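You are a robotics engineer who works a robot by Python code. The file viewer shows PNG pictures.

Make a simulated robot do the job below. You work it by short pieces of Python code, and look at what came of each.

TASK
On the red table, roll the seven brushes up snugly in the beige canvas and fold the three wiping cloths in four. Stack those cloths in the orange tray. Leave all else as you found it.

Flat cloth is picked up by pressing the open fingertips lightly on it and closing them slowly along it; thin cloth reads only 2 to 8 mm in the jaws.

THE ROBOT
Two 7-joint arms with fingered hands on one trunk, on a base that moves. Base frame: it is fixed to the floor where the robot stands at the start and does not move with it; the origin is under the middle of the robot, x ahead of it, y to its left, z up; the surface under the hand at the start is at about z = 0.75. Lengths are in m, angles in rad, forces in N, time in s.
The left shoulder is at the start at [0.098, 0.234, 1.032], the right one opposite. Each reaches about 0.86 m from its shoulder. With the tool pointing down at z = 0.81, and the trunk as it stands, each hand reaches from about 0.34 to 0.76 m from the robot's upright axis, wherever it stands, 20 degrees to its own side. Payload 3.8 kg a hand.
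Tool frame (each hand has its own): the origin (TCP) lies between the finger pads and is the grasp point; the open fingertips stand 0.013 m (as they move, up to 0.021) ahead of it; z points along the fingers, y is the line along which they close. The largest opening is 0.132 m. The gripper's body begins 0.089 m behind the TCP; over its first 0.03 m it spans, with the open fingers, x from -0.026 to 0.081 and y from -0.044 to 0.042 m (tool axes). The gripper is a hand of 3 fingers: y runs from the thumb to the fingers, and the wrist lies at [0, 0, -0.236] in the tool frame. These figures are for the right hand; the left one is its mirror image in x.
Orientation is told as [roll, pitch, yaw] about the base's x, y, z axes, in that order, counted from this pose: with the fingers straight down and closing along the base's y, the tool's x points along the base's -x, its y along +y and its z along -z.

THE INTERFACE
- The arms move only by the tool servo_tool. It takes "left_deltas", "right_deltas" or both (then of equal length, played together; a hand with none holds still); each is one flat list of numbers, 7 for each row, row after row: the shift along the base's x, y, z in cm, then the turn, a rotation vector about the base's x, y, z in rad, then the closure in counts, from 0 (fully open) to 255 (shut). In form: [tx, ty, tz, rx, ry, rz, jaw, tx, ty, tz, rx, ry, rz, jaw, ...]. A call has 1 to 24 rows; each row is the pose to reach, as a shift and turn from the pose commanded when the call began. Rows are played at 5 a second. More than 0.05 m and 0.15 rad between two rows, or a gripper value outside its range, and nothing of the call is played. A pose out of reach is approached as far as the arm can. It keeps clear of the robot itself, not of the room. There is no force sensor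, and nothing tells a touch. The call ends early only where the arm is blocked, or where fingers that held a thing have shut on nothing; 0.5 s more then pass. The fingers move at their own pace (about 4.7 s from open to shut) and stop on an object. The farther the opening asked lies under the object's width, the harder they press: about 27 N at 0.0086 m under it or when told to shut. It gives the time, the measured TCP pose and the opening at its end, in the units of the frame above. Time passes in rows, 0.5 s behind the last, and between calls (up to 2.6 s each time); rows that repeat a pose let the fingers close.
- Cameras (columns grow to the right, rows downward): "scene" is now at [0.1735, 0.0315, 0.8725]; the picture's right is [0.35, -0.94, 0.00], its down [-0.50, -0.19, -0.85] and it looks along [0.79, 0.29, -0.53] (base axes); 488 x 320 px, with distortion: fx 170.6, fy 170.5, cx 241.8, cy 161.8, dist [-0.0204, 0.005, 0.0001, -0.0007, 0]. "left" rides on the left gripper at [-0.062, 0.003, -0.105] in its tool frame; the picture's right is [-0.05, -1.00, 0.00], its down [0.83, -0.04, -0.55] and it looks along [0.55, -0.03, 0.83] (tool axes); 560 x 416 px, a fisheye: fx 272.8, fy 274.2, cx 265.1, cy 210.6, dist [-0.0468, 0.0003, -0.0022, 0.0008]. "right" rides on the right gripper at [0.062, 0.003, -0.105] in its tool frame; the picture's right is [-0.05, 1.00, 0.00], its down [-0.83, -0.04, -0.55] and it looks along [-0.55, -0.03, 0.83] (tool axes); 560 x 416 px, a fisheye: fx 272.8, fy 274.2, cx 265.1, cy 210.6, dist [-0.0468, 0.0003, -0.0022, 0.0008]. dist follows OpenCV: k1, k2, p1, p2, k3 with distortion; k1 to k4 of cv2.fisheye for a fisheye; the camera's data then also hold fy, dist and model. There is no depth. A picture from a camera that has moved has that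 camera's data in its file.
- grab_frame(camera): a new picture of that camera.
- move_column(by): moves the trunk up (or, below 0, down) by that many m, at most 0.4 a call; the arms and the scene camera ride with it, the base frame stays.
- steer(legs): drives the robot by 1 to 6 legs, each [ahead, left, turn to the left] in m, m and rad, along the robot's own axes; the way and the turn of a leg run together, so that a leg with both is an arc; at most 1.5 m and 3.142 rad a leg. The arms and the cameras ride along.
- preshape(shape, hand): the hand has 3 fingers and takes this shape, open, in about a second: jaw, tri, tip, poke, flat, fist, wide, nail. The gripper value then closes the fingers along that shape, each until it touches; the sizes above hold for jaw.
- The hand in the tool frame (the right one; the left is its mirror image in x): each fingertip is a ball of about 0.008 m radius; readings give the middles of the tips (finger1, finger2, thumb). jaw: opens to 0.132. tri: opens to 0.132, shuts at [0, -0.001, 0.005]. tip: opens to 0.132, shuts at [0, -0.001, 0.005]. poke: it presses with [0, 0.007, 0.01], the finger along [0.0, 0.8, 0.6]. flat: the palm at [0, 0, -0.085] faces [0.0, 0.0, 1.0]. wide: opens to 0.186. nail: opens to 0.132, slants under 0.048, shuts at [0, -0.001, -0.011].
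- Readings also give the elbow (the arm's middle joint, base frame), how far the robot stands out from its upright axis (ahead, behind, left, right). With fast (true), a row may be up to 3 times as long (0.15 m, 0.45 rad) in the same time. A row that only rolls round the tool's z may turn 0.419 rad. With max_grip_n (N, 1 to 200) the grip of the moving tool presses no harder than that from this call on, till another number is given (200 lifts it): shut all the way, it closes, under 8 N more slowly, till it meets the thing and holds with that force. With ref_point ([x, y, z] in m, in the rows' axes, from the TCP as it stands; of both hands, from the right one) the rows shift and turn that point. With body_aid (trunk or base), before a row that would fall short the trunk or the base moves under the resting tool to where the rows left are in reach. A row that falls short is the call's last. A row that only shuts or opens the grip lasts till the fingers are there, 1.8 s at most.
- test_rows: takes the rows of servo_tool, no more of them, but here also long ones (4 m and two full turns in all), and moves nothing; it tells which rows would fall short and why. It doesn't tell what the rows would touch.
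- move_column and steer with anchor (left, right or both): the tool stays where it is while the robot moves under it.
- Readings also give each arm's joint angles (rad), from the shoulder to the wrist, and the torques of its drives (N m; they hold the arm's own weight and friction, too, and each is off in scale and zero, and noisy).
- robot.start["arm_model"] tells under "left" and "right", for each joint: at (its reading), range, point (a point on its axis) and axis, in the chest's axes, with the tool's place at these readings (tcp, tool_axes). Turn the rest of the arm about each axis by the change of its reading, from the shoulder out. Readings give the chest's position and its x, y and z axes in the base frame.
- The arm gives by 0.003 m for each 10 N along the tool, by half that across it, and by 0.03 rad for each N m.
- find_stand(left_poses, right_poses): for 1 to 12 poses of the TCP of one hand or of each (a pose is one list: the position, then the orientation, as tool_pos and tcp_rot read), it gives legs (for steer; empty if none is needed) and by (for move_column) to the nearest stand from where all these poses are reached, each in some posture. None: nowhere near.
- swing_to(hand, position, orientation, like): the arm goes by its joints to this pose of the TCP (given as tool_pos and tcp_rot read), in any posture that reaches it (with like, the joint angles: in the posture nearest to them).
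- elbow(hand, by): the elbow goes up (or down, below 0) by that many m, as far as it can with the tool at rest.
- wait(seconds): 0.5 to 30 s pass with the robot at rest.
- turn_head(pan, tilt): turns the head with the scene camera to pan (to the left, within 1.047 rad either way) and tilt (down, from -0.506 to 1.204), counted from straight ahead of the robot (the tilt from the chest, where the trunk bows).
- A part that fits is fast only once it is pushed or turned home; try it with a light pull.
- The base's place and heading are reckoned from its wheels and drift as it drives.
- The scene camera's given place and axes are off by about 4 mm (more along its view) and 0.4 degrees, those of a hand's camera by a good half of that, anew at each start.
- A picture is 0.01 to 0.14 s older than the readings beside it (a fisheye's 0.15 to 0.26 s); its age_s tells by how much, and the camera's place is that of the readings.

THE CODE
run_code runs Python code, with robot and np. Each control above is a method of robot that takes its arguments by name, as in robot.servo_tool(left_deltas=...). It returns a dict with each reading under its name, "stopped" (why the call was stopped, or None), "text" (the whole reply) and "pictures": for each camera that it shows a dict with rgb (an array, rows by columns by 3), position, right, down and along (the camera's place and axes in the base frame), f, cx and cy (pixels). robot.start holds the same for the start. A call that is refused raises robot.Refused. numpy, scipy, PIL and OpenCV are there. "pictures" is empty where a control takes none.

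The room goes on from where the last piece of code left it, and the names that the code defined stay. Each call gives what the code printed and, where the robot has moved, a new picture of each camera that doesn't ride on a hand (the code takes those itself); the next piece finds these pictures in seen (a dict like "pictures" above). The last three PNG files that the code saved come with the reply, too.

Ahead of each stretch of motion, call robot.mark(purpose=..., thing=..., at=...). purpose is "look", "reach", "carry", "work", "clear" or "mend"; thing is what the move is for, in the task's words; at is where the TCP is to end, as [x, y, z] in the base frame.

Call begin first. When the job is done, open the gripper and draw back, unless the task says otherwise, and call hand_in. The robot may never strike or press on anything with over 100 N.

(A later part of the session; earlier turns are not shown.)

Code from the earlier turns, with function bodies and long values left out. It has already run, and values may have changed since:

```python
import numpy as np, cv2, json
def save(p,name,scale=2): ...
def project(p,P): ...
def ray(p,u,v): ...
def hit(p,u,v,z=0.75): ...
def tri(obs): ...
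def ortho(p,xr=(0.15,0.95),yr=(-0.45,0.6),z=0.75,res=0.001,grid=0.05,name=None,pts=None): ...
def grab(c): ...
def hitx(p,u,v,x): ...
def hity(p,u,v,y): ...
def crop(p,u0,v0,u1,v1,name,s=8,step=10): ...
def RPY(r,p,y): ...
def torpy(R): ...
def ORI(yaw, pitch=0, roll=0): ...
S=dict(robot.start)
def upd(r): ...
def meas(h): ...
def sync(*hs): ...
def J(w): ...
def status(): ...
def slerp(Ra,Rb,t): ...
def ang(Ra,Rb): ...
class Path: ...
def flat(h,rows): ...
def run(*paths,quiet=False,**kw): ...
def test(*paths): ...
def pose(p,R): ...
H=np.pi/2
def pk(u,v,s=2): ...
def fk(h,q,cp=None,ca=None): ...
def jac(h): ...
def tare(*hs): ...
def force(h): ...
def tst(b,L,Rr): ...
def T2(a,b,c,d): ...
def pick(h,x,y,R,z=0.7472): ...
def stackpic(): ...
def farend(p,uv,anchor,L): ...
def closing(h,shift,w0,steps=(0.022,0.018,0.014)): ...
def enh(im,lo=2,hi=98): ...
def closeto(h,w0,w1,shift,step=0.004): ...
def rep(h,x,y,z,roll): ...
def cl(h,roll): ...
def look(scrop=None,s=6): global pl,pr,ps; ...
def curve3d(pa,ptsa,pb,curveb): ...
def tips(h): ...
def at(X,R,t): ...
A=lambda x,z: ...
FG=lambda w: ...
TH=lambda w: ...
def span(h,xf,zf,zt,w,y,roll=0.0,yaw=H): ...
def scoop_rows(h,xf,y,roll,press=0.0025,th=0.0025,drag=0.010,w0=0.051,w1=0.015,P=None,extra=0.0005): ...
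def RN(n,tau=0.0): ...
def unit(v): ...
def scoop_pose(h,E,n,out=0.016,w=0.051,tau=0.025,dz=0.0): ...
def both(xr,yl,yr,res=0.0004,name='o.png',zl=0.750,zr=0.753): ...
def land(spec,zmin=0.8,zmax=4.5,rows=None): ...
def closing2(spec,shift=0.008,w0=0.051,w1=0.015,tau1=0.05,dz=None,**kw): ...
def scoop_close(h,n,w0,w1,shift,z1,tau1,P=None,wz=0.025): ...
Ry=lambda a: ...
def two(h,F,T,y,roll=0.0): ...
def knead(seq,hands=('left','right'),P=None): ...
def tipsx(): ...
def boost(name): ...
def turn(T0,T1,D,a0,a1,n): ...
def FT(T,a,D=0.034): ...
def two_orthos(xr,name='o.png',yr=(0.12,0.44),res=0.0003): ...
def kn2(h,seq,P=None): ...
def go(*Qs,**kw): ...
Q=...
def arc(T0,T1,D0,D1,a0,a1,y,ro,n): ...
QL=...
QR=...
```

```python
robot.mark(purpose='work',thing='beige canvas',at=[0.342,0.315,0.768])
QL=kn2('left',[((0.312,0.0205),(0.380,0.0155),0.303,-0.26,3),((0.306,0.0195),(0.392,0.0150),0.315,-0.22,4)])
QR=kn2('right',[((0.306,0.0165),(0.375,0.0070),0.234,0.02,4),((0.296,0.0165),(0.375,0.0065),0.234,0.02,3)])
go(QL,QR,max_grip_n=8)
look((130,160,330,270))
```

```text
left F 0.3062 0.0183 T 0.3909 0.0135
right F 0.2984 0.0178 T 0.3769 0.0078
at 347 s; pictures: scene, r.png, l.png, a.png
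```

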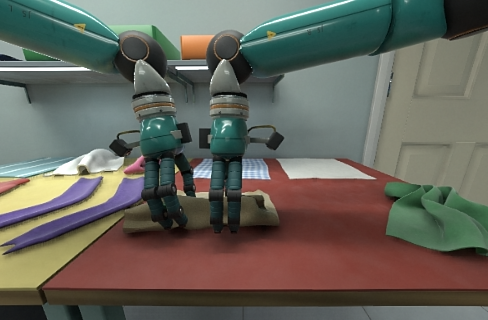

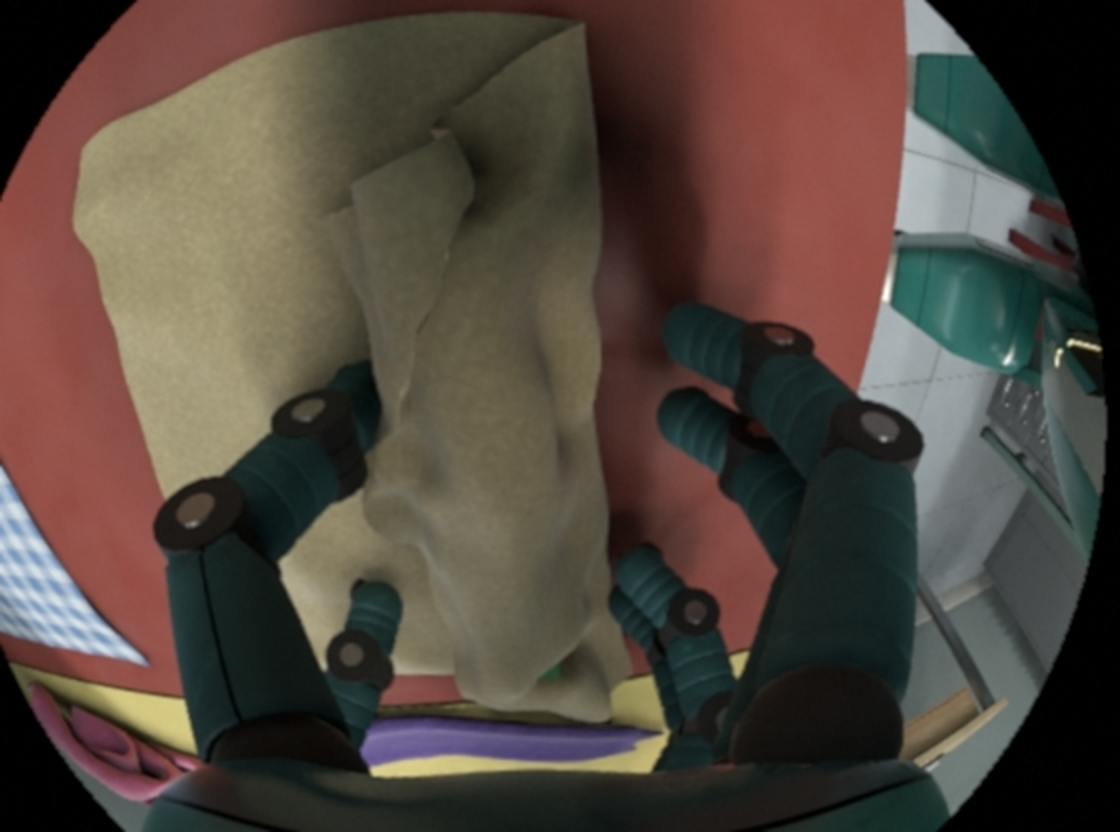

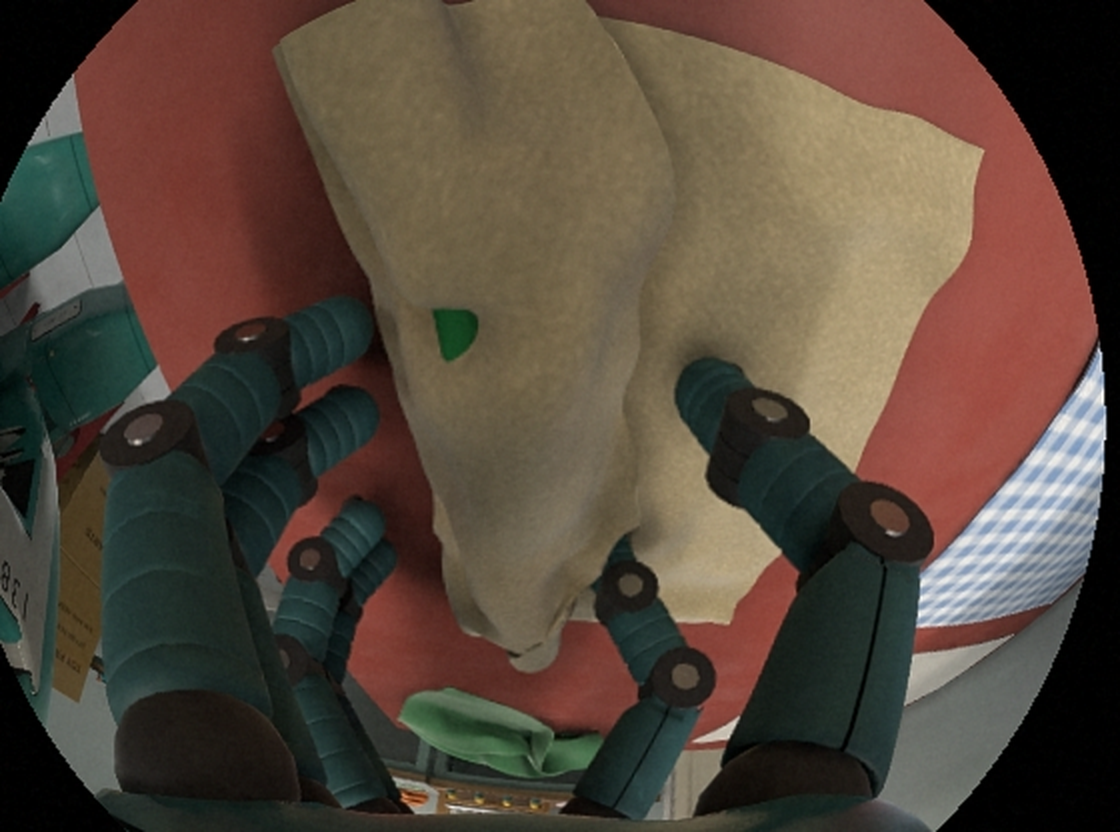

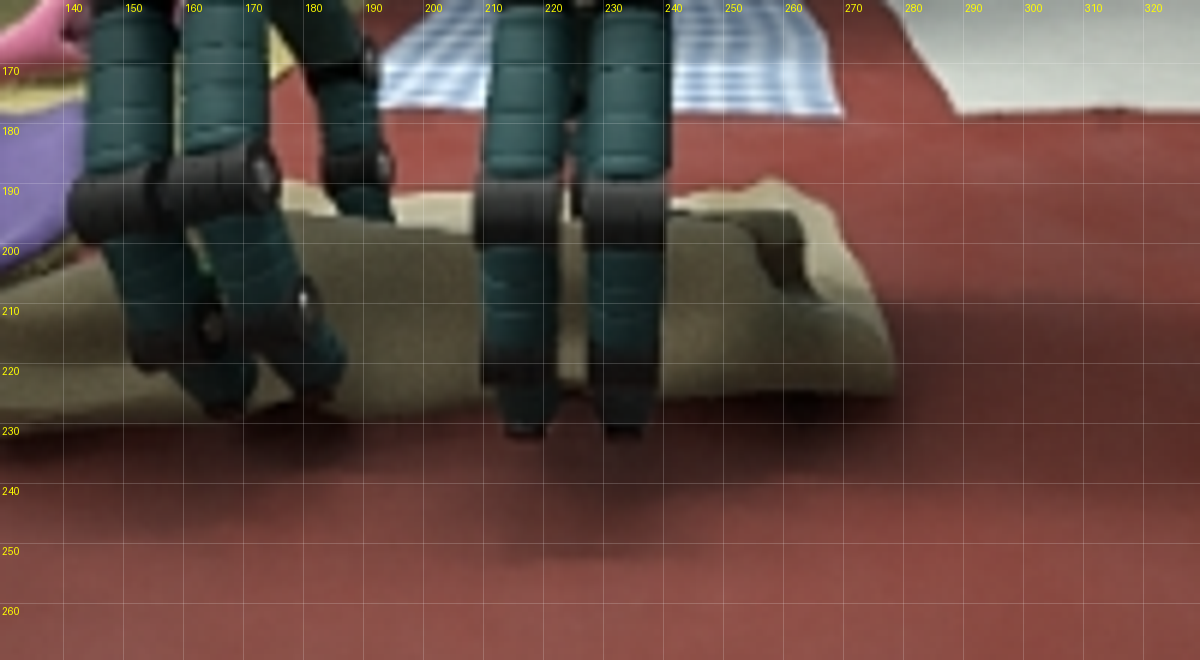

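```python
robot.mark(purpose='work',thing='beige canvas with the seven brushes',at=[0.322,0.312,0.767])
QL=kn2('left',[((0.290,0.0185),(0.374,0.0130),0.312,-0.22,4),((0.283,0.0175),(0.357,0.0128),0.312,-0.22,5)])
go(QL)
look((130,160,330,270))
```

```text
left F 0.283 0.0163 T 0.358 0.0116
right F 0.2996 0.0177 T 0.3797 0.0083
at 350 s; pictures: scene, r.png, l.png, a.png
```

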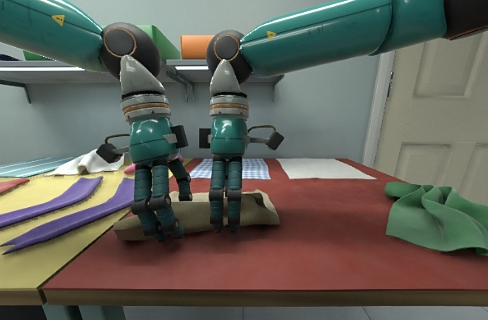

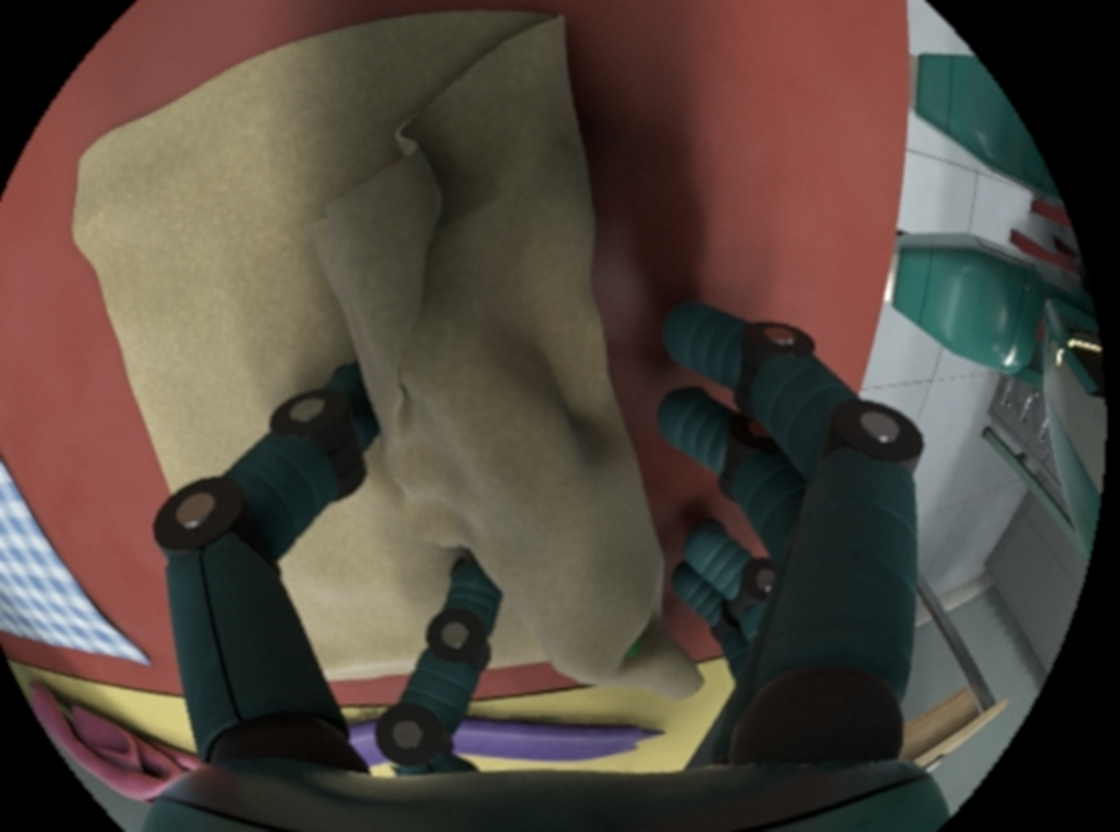

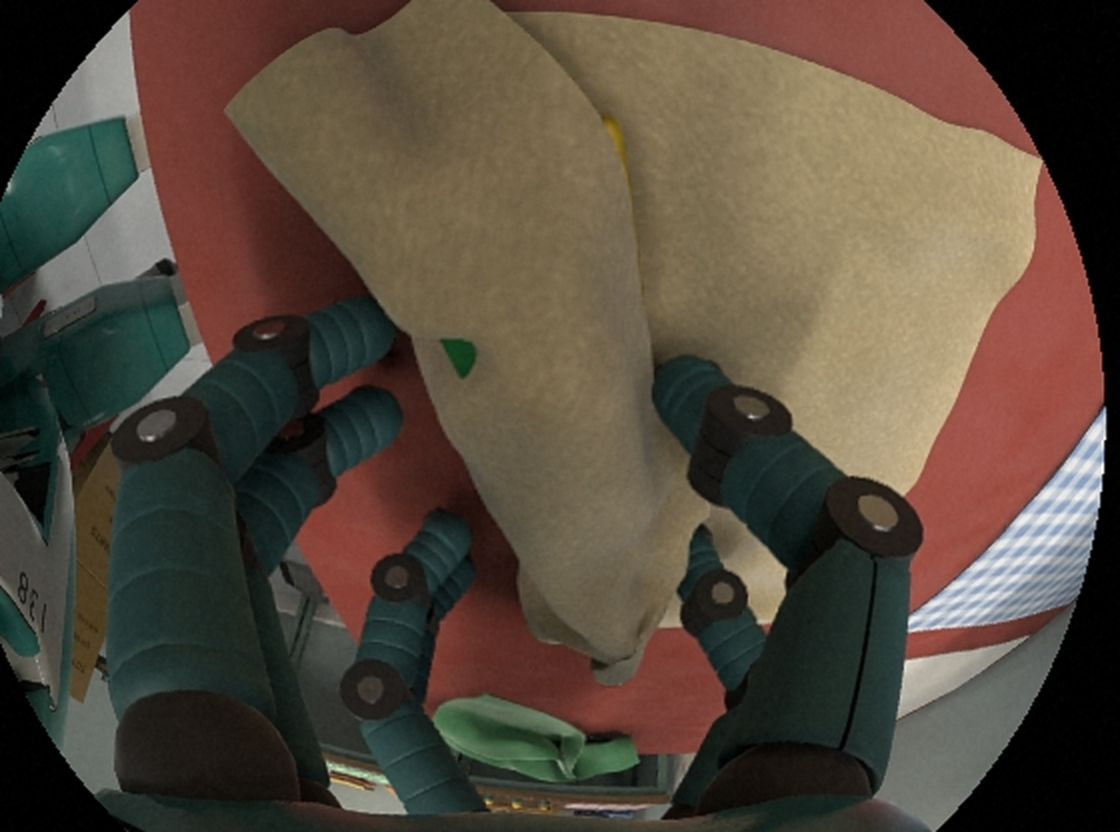

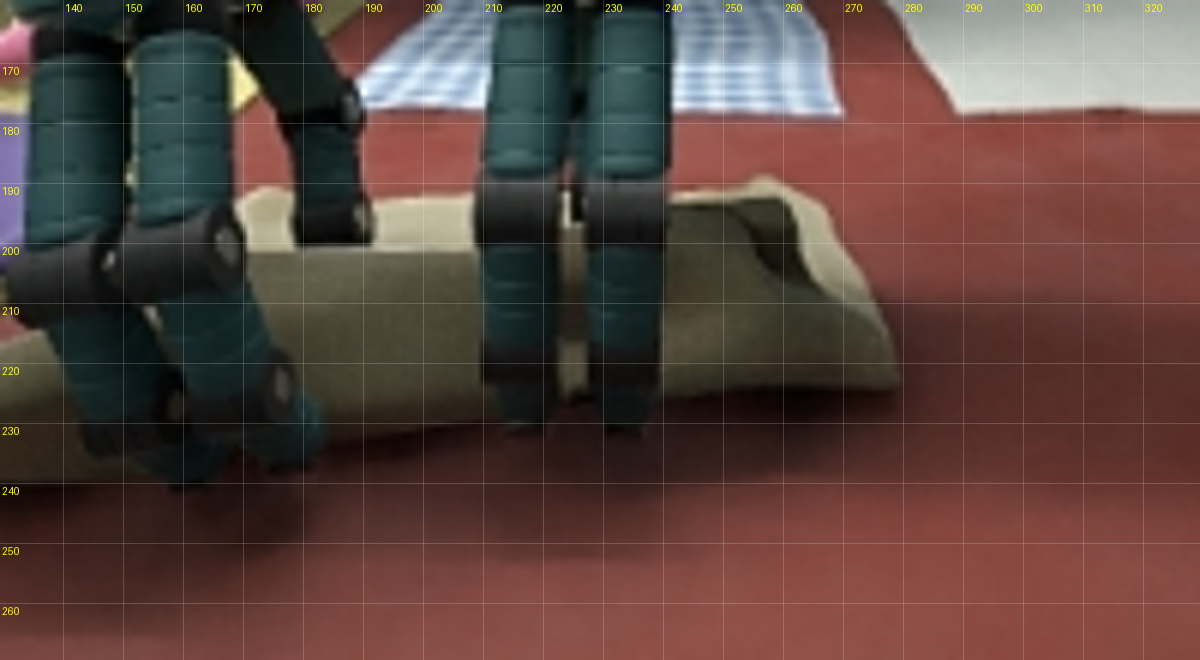

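```python
robot.mark(purpose='work',thing='beige canvas with the seven brushes',at=[0.322,0.224,0.769])
QL=kn2('left',[((0.283,0.0150),(0.358,0.0065),0.312,-0.22,2)])
QR=kn2('right',[((0.297,0.019),(0.377,0.0075),0.234,0.02,2),((0.303,0.019),(0.383,0.0145),0.232,0.02,2),((0.309,0.019),(0.389,0.0140),0.224,0.02,2),((0.284,0.017),(0.360,0.0135),0.224,0.02,8)])
go(QL,QR)
look((130,160,330,270))
```

```text
left F 0.2841 0.0172 T 0.3588 0.0096
right F 0.2866 0.0149 T 0.3634 0.0112
at 353 s; pictures: scene, r.png, l.png, a.png
```

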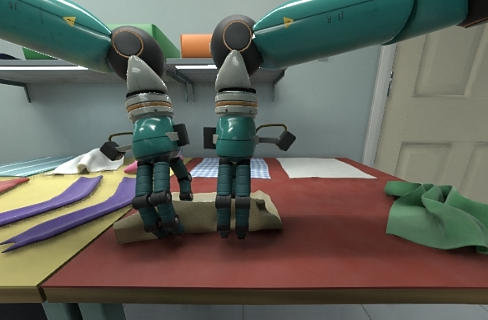

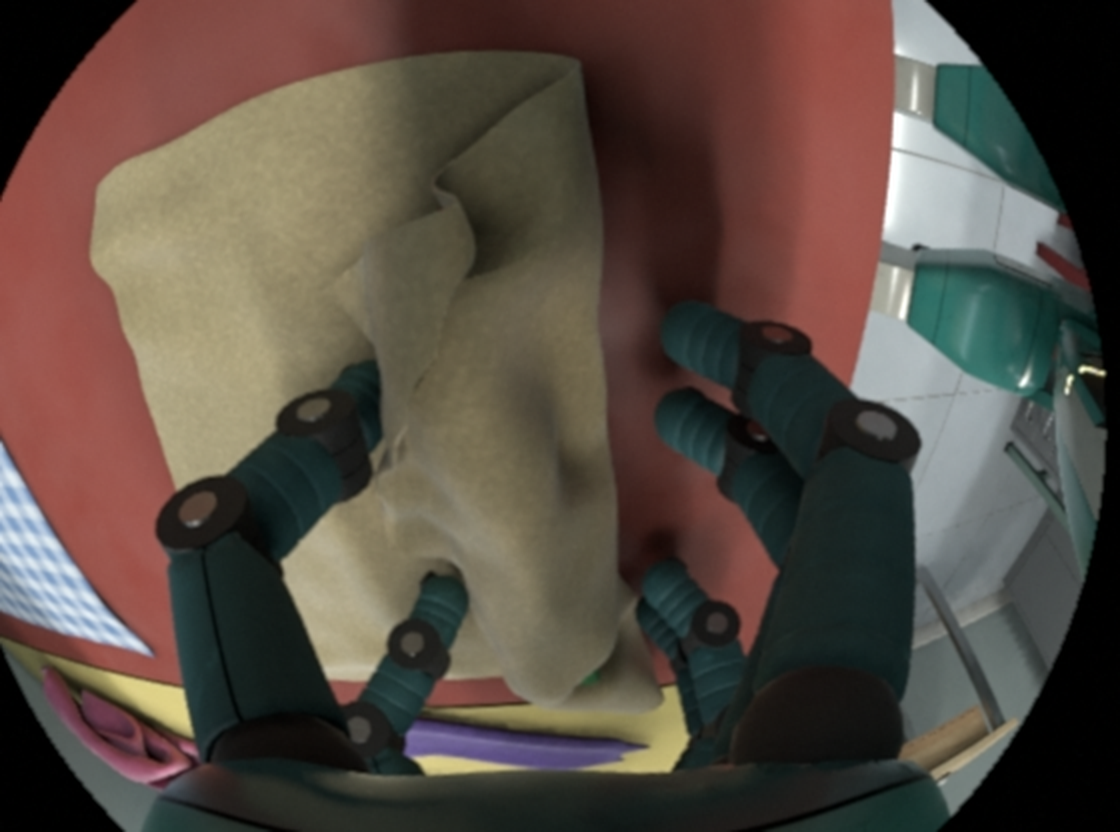

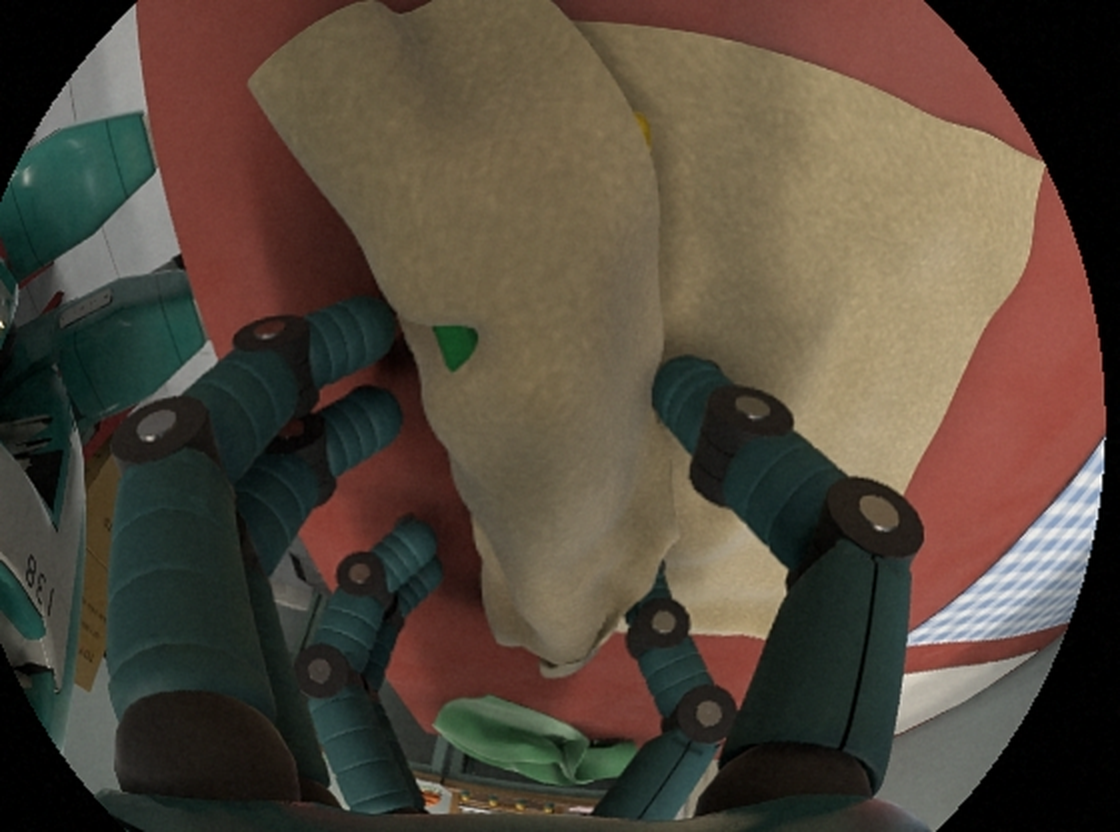

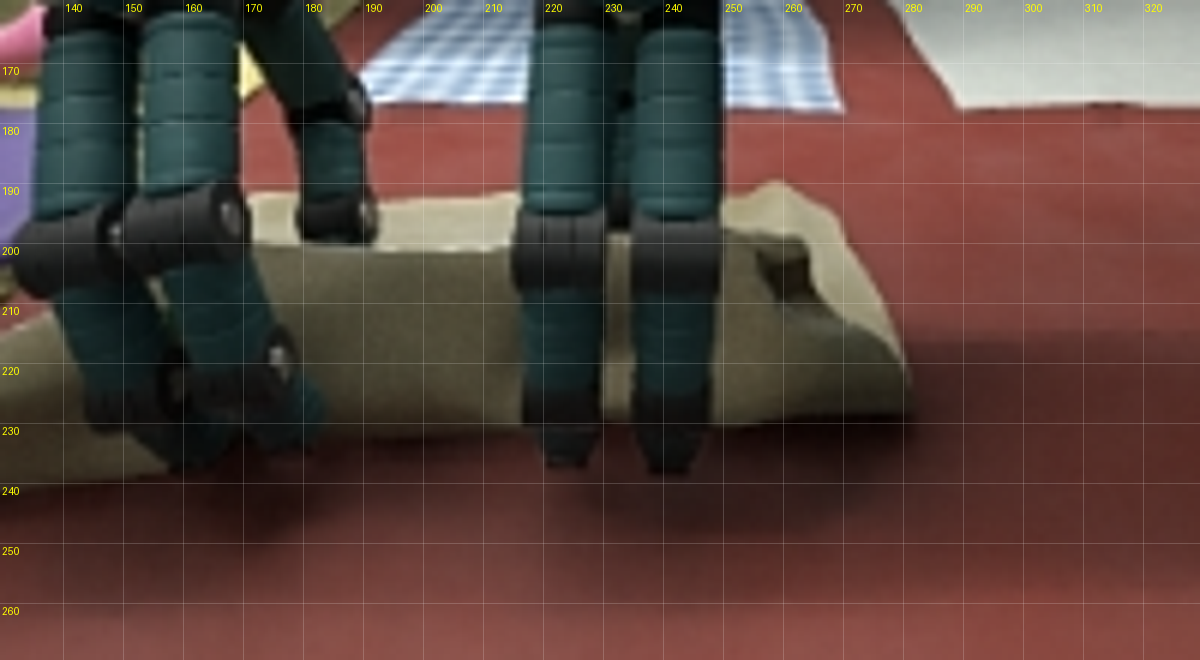

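```python
I=two_orthos((0.27,0.47)); I.save('o.png')
```

```text
at 353 s; pictures: _2.png, _1.png, o.png
```

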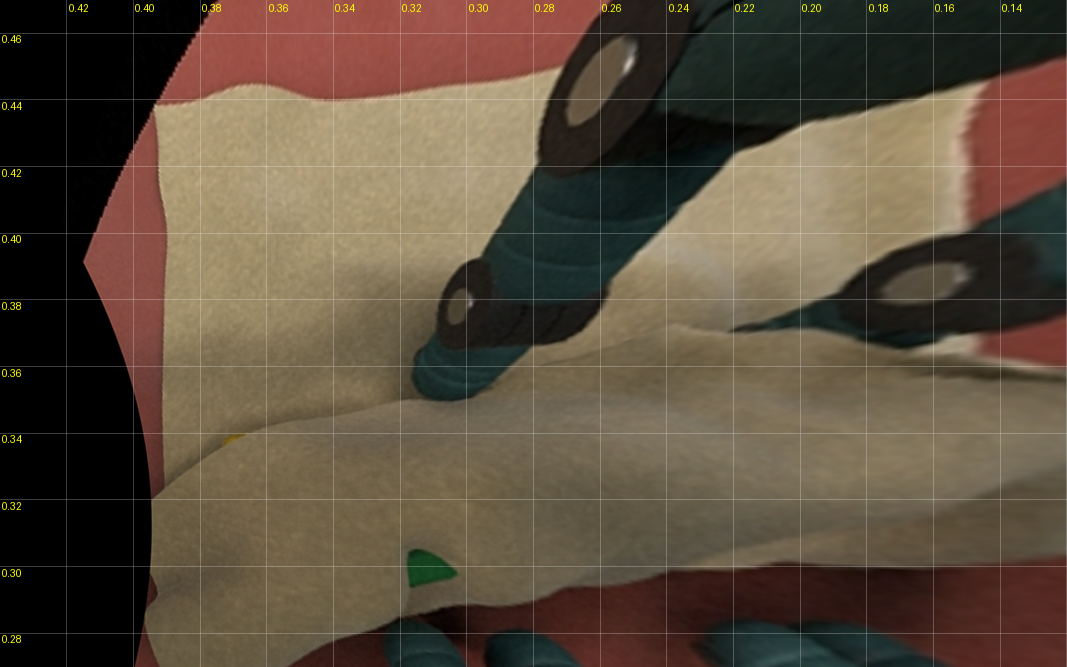

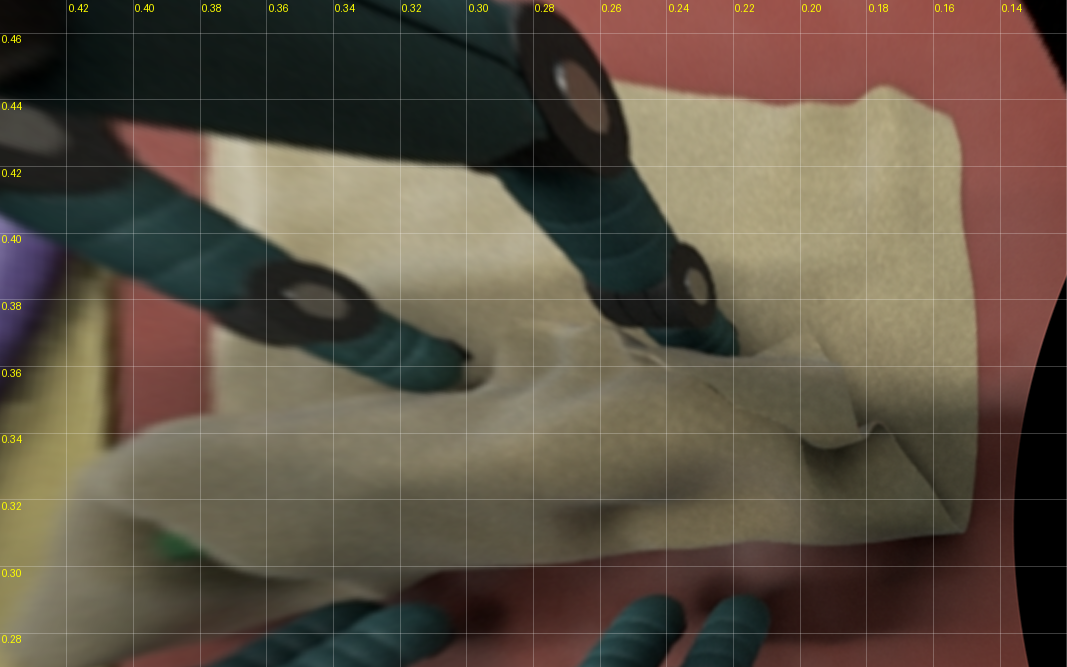

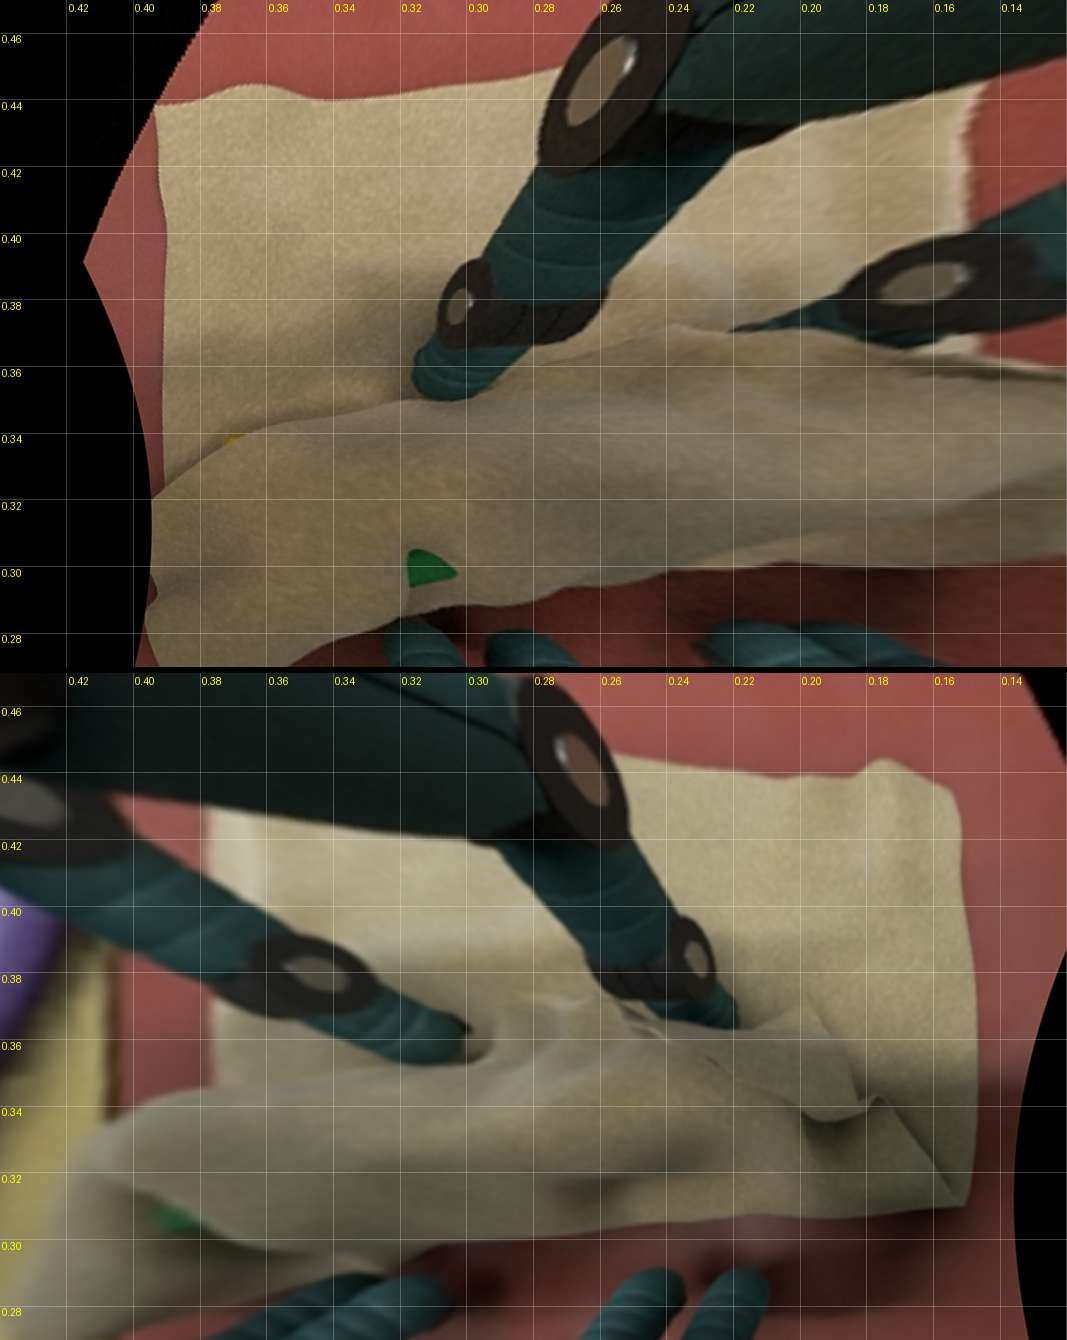

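```python
for h in ('left','right'): print(h,[ (j['range']) for j in robot.start['arm_model'][h]['joints']] if 'joints' in robot.start['arm_model'][h] else robot.start['arm_model'][h].keys())
SP={'left':scoop_pose('left',(0.441,0.361),(-1,0),dz=-0.0015),'right':scoop_pose('right',(0.440,0.188),(-1,0))}
print(SP)
QL=kn2('left',[((0.283,0.022),(0.364,0.018),0.312,-0.22,2),((0.284,0.030),(0.372,0.028),0.314,-0.20,2)])
QR=kn2('right',[((0.286,0.021),(0.368,0.017),0.224,0.02,2),((0.290,0.030),(0.378,0.028),0.222,0.02,2)])
QL.to((0.335,0.325,0.815),ORI(H+0.25,0,-0.1),n=3); QR.to((0.340,0.212,0.815),ORI(H-0.25),n=3)
QL.to((0.375,0.368,0.825),ORI(np.pi),J(0.06),n=10); QR.to((0.375,0.182,0.825),ORI(0),J(0.06),n=10)
QL.to(SP['left'][0]+[0,0,0.03],SP['left'][1],J(0.051),n=12,via=[(0.41,0.368,0.825)]); QR.to(SP['right'][0]+[0,0,0.03],SP['right'][1],J(0.051),n=12,via=[(0.41,0.182,0.825)])
print(len(QL.rows))
r=test(QL,QR)
```

```text
left dict_keys(['at', 'range', 'point', 'axis', 'slides', 'tcp', 'tool_axes'])
right dict_keys(['at', 'range', 'point', 'axis', 'slides', 'tcp', 'tool_axes'])
{'left': (array([0.4235, 0.361 , 0.7564]), array([[-2.21975220e-16,  9.99687516e-01,  2.49973959e-02],
       [ 1.00000000e+00,  2.22044605e-16,  0.00000000e+00],
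       [-5.55053690e-18,  2.49973959e-02, -9.99687516e-01]])), 'right': (array([0.4225, 0.188 , 0.7609]), array([[-2.21975220e-16,  9.99687516e-01,  2.49973959e-02],
       [ 1.00000000e+00,  2.22044605e-16,  0.00000000e+00],
       [-5.55053690e-18,  2.49973959e-02, -9.99687516e-01]]))}
29
left hand would fall short: row 19, 20, 21, 22, 23, 24 (row 19: joint 3, 7 at its end (1 is at the shoulder); short by 0.005 m and 0.157 rad; another posture of the arm reaches the last pose; with body_aid the robot looks for a place from which the rows are in reach)
right hand would fall short: row 19, 20, 21, 22, 23, 24 (row 19: joint 3, 7 at its end (1 is at the shoulder); short by 0.004 m and 0.105 rad; another posture of the arm reaches the last pose; with body_aid the robot looks for a place from which the rows are in reach)
left fingertips at the last pose, as now bent (base frame): [[0.461, 0.349, 0.781], [0.46, 0.373, 0.781], [0.386, 0.361, 0.78]]
right fingertips at the last pose, as now bent (base frame): [[0.462, 0.199, 0.783], [0.462, 0.175, 0.784], [0.385, 0.187, 0.782]]
at 356 s; pictures: scene
```

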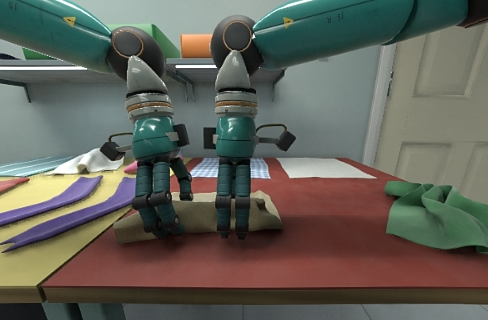

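```python
for h in ('left','right'): print(h,np.round(robot.start['arm_model'][h]['range'],2).tolist(), np.round(S[h+'_joints'] if h+'_joints' in S else 0,2))
print([k for k in S.keys()])
def mk(sgn):
    QL=kn2('left',[((0.283,0.022),(0.364,0.018),0.312,-0.22,2),((0.284,0.030),(0.372,0.028),0.314,-0.20,2)])
    QR=kn2('right',[((0.286,0.021),(0.368,0.017),0.224,0.02,2),((0.290,0.030),(0.378,0.028),0.222,0.02,2)])
    QL.to((0.335,0.325,0.815),ORI(H+0.25*sgn,0,-0.1),n=3); QR.to((0.340,0.212,0.815),ORI(H-0.25*sgn),n=3)
    QL.to((0.375,0.368,0.825),ORI(H+H*sgn),J(0.06),n=10); QR.to((0.375,0.182,0.825),ORI(H-H*sgn),J(0.06),n=10)
    QL.to(SP['left'][0]+[0,0,0.03],SP['left'][1],J(0.051),n=12,via=[(0.41,0.368,0.825)]); QR.to(SP['right'][0]+[0,0,0.03],SP['right'][1],J(0.051),n=12,via=[(0.41,0.182,0.825)])
    return QL,QR
QL,QR=mk(-1); r=test(QL,QR)
```

```text
left [[-1.15, 2.97], [-0.4, 2.57], [-2.57, 2.57], [0.03, 2.51], [-2.86, 2.86], [-2.01, 2.01], [-3.0, 3.0]] 0
right [[-1.15, 2.97], [-0.4, 2.57], [-2.57, 2.57], [0.03, 2.51], [-2.86, 2.86], [-2.01, 2.01], [-3.0, 3.0]] 0
['stopped', 'text', 'time', 'left_tool_pos', 'left_tcp_rot', 'left_width', 'left_shape', 'left_fingertips', 'left_joint angles', 'left_joint torques', 'left_elbow', 'right_tool_pos', 'right_tcp_rot', 'right_width', 'right_shape', 'right_fingertips', 'right_joint angles', 'right_joint torques', 'right_elbow', 'trunk travel left (down, up)', 'robot x, y, heading', 'stands out', 'chest position', 'chest axes', 'head pan, tilt', 'pictures', 'arm_model', "right joints allow a turn about the tool's z of", "left joints allow a turn about the tool's z of", 'stopped in row 4 (right hand)', 'stopped in row 13 (right hand)']
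every row is in reach
left fingertips at the last pose, as now bent (base frame): [[0.461, 0.349, 0.781], [0.46, 0.373, 0.781], [0.386, 0.361, 0.78]]
right fingertips at the last pose, as now bent (base frame): [[0.462, 0.199, 0.783], [0.462, 0.175, 0.784], [0.385, 0.187, 0.783]]
at 357 s; pictures: scene
```

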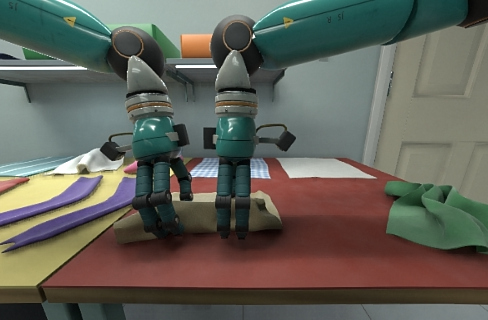

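```python
robot.mark(purpose='reach',thing='far edge of the beige canvas',at=list(SP['right'][0]))
run(QL,QR,max_grip_n=20)
look((130,160,330,270))
```

```text
left pos [0.4238 0.3604 0.7854] err [ 0.3 -0.6 -1. ] z [ 0.03 -0.   -1.  ] y [1.   0.   0.03] w 0.0524 q [ 2.06  1.1  -1.55  1.82 -1.5   1.33 -1.98] elb [0.273, 0.616, 1.0849]
right pos [0.4241 0.1878 0.788 ] err [ 1.6 -0.2 -2.9] z [ 0.02  0.   -1.  ] y [1.   0.   0.02] w 0.0509 q [ 2.06  0.77 -1.44  1.64 -1.54  1.44 -1.83] elb [0.315, -0.0901, 1.0609]
t 363.5 base [-0.0994, 0.2149, 0.002] chest [-0.0485, 0.2151, 1.0373] stopped None
at 363 s; pictures: scene, r.png, l.png, a.png
```

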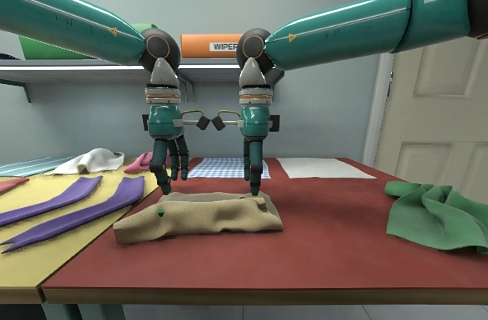

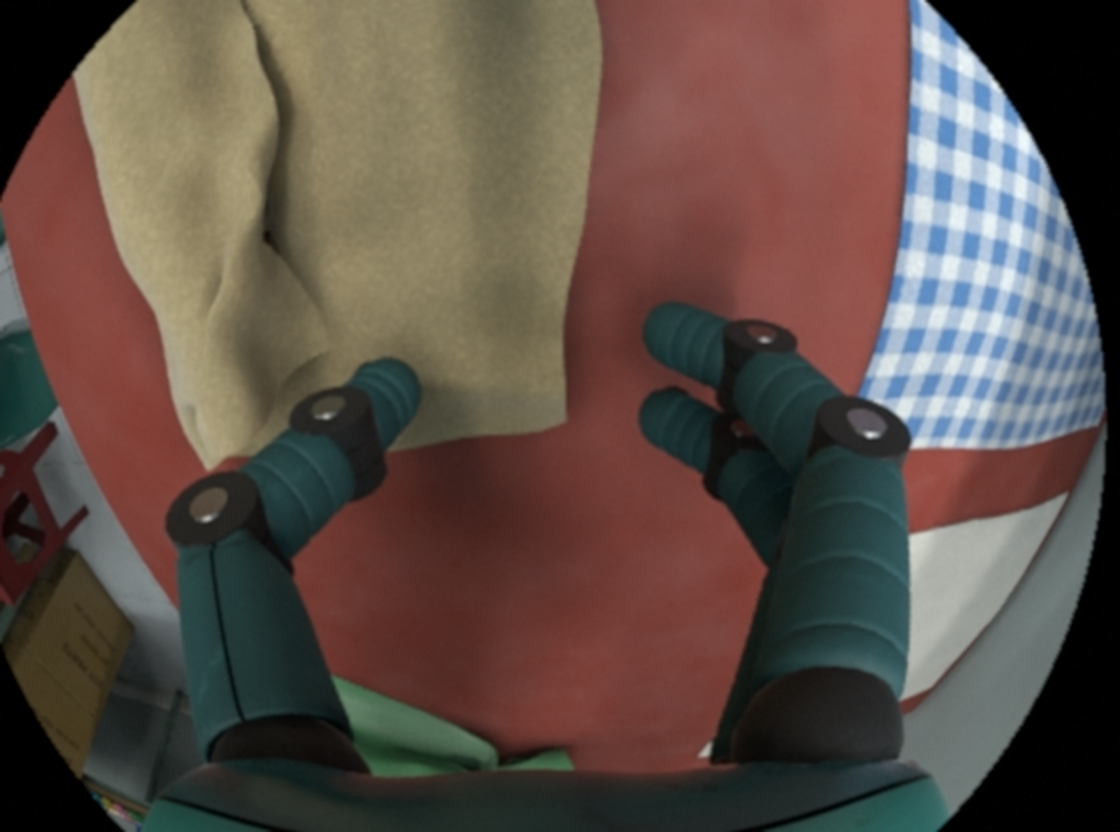

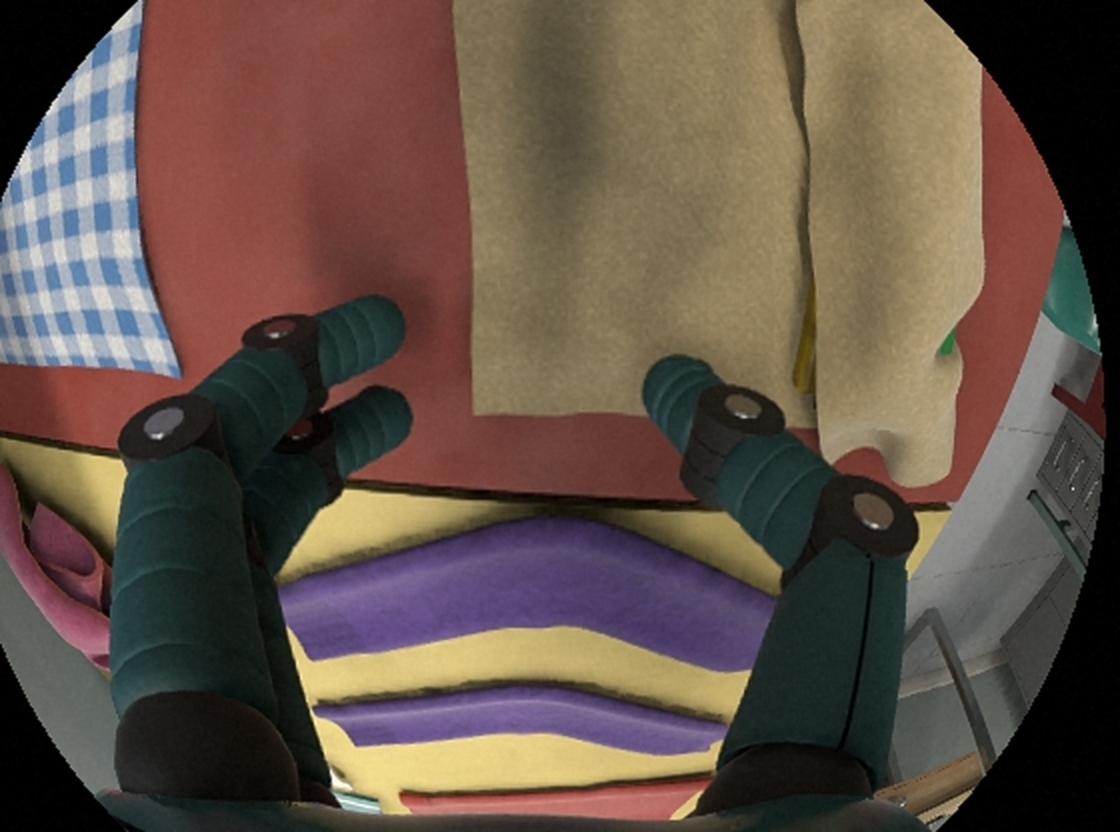

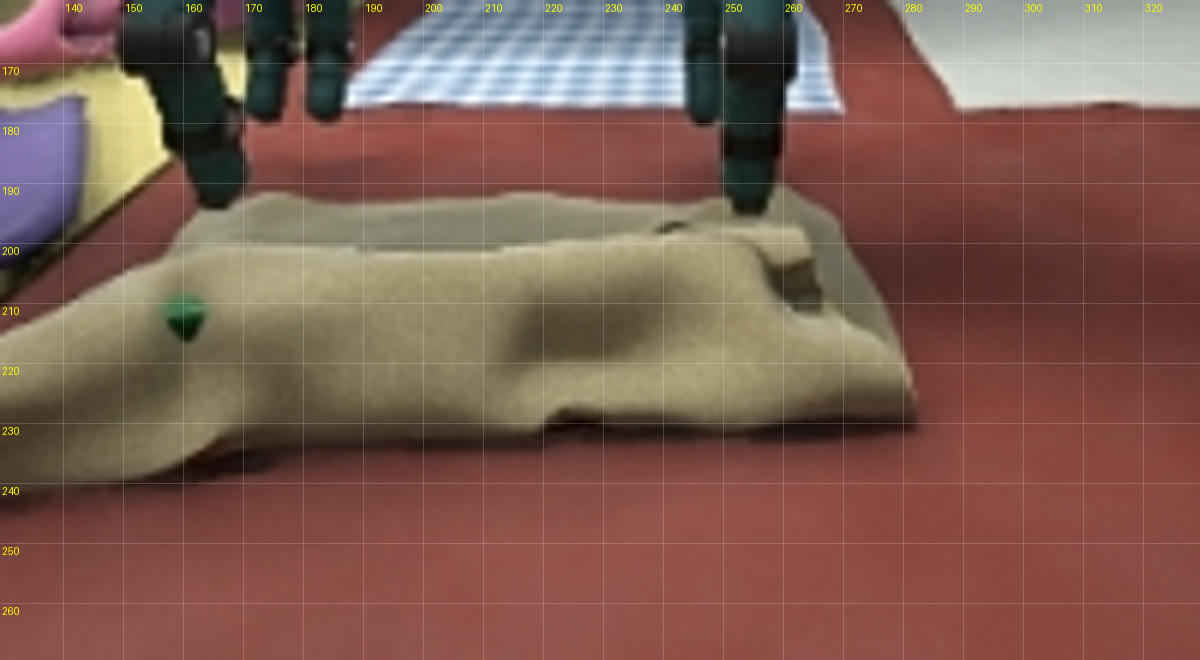

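```python
status()
pr=grab('right'); pl=grab('left'); ps=grab('scene')
both((0.27,0.48),(0.28,0.43),(0.13,0.28),res=0.0003)
```

```text
left pos [0.4238 0.3604 0.7854] err [ 0.3 -0.6 -1. ] z [ 0.03 -0.   -1.  ] y [1.   0.   0.03] w 0.0524 q [ 2.06  1.1  -1.55  1.82 -1.5   1.33 -1.98] elb [0.273, 0.616, 1.0849]
right pos [0.4241 0.1878 0.788 ] err [ 1.6 -0.2 -2.9] z [ 0.02  0.   -1.  ] y [1.   0.   0.02] w 0.0509 q [ 2.06  0.77 -1.44  1.64 -1.54  1.44 -1.83] elb [0.315, -0.0901, 1.0609]
t 363.5 base [-0.0994, 0.2149, 0.002] chest [-0.0485, 0.2151, 1.0373] stopped None
at 363 s; pictures: _1.png, _2.png, o.png
```

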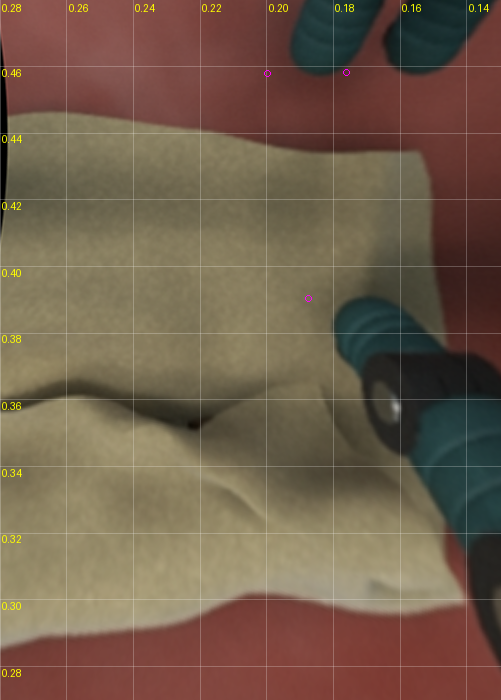

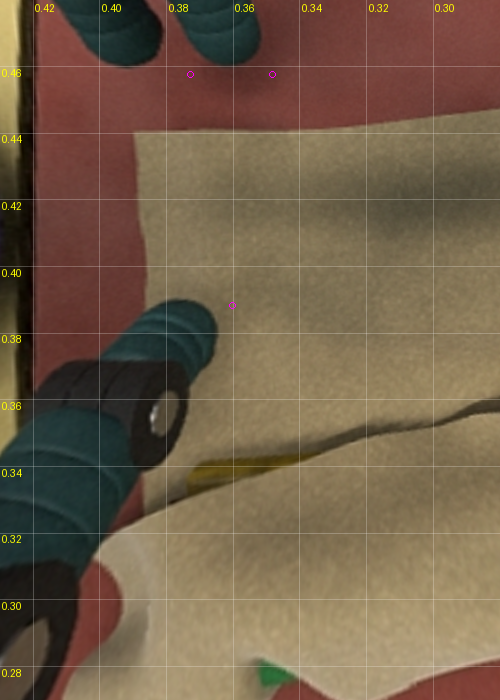

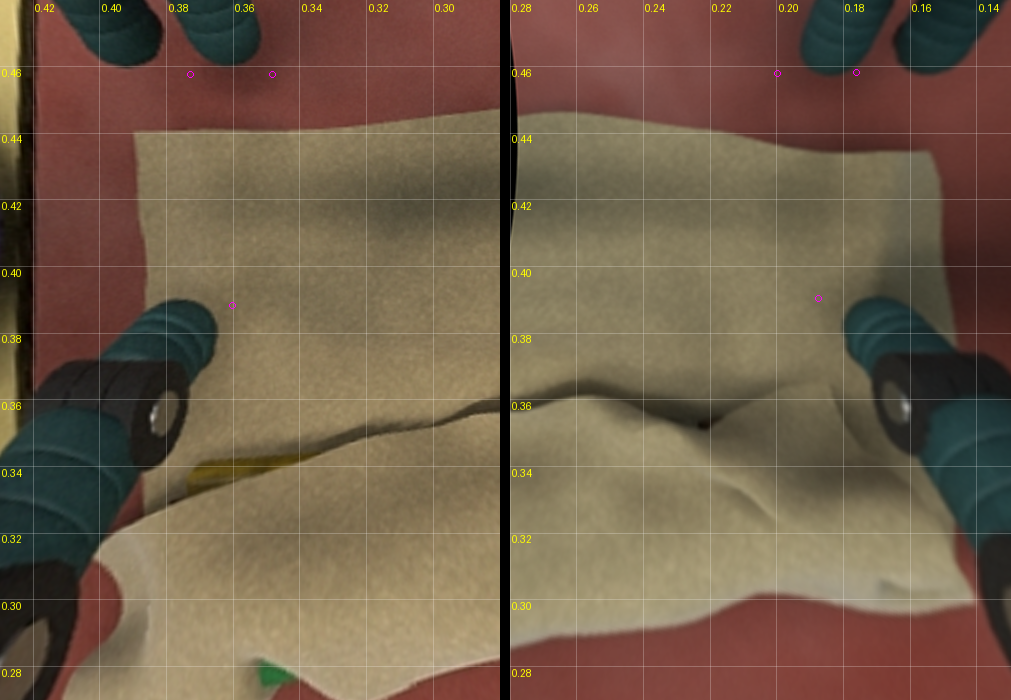

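```python
SP={'left':scoop_pose('left',(0.441,0.361),(-1,0),dz=-0.0022),'right':scoop_pose('right',(0.434,0.188),(-1,0),dz=-0.0005)}
robot.mark(purpose='reach',thing='far edge of the beige canvas',at=list(SP['right'][0]))
land(SP)
look((130,160,330,270))
```

```text
left err mm [-0.6  0.2  3.6] [0.7541 0.7547 0.7546]
right err mm [ 1.1 -0.3  3. ] [0.7577 0.7588 0.759 ]
at 364 s; pictures: scene, r.png, l.png, a.png
```

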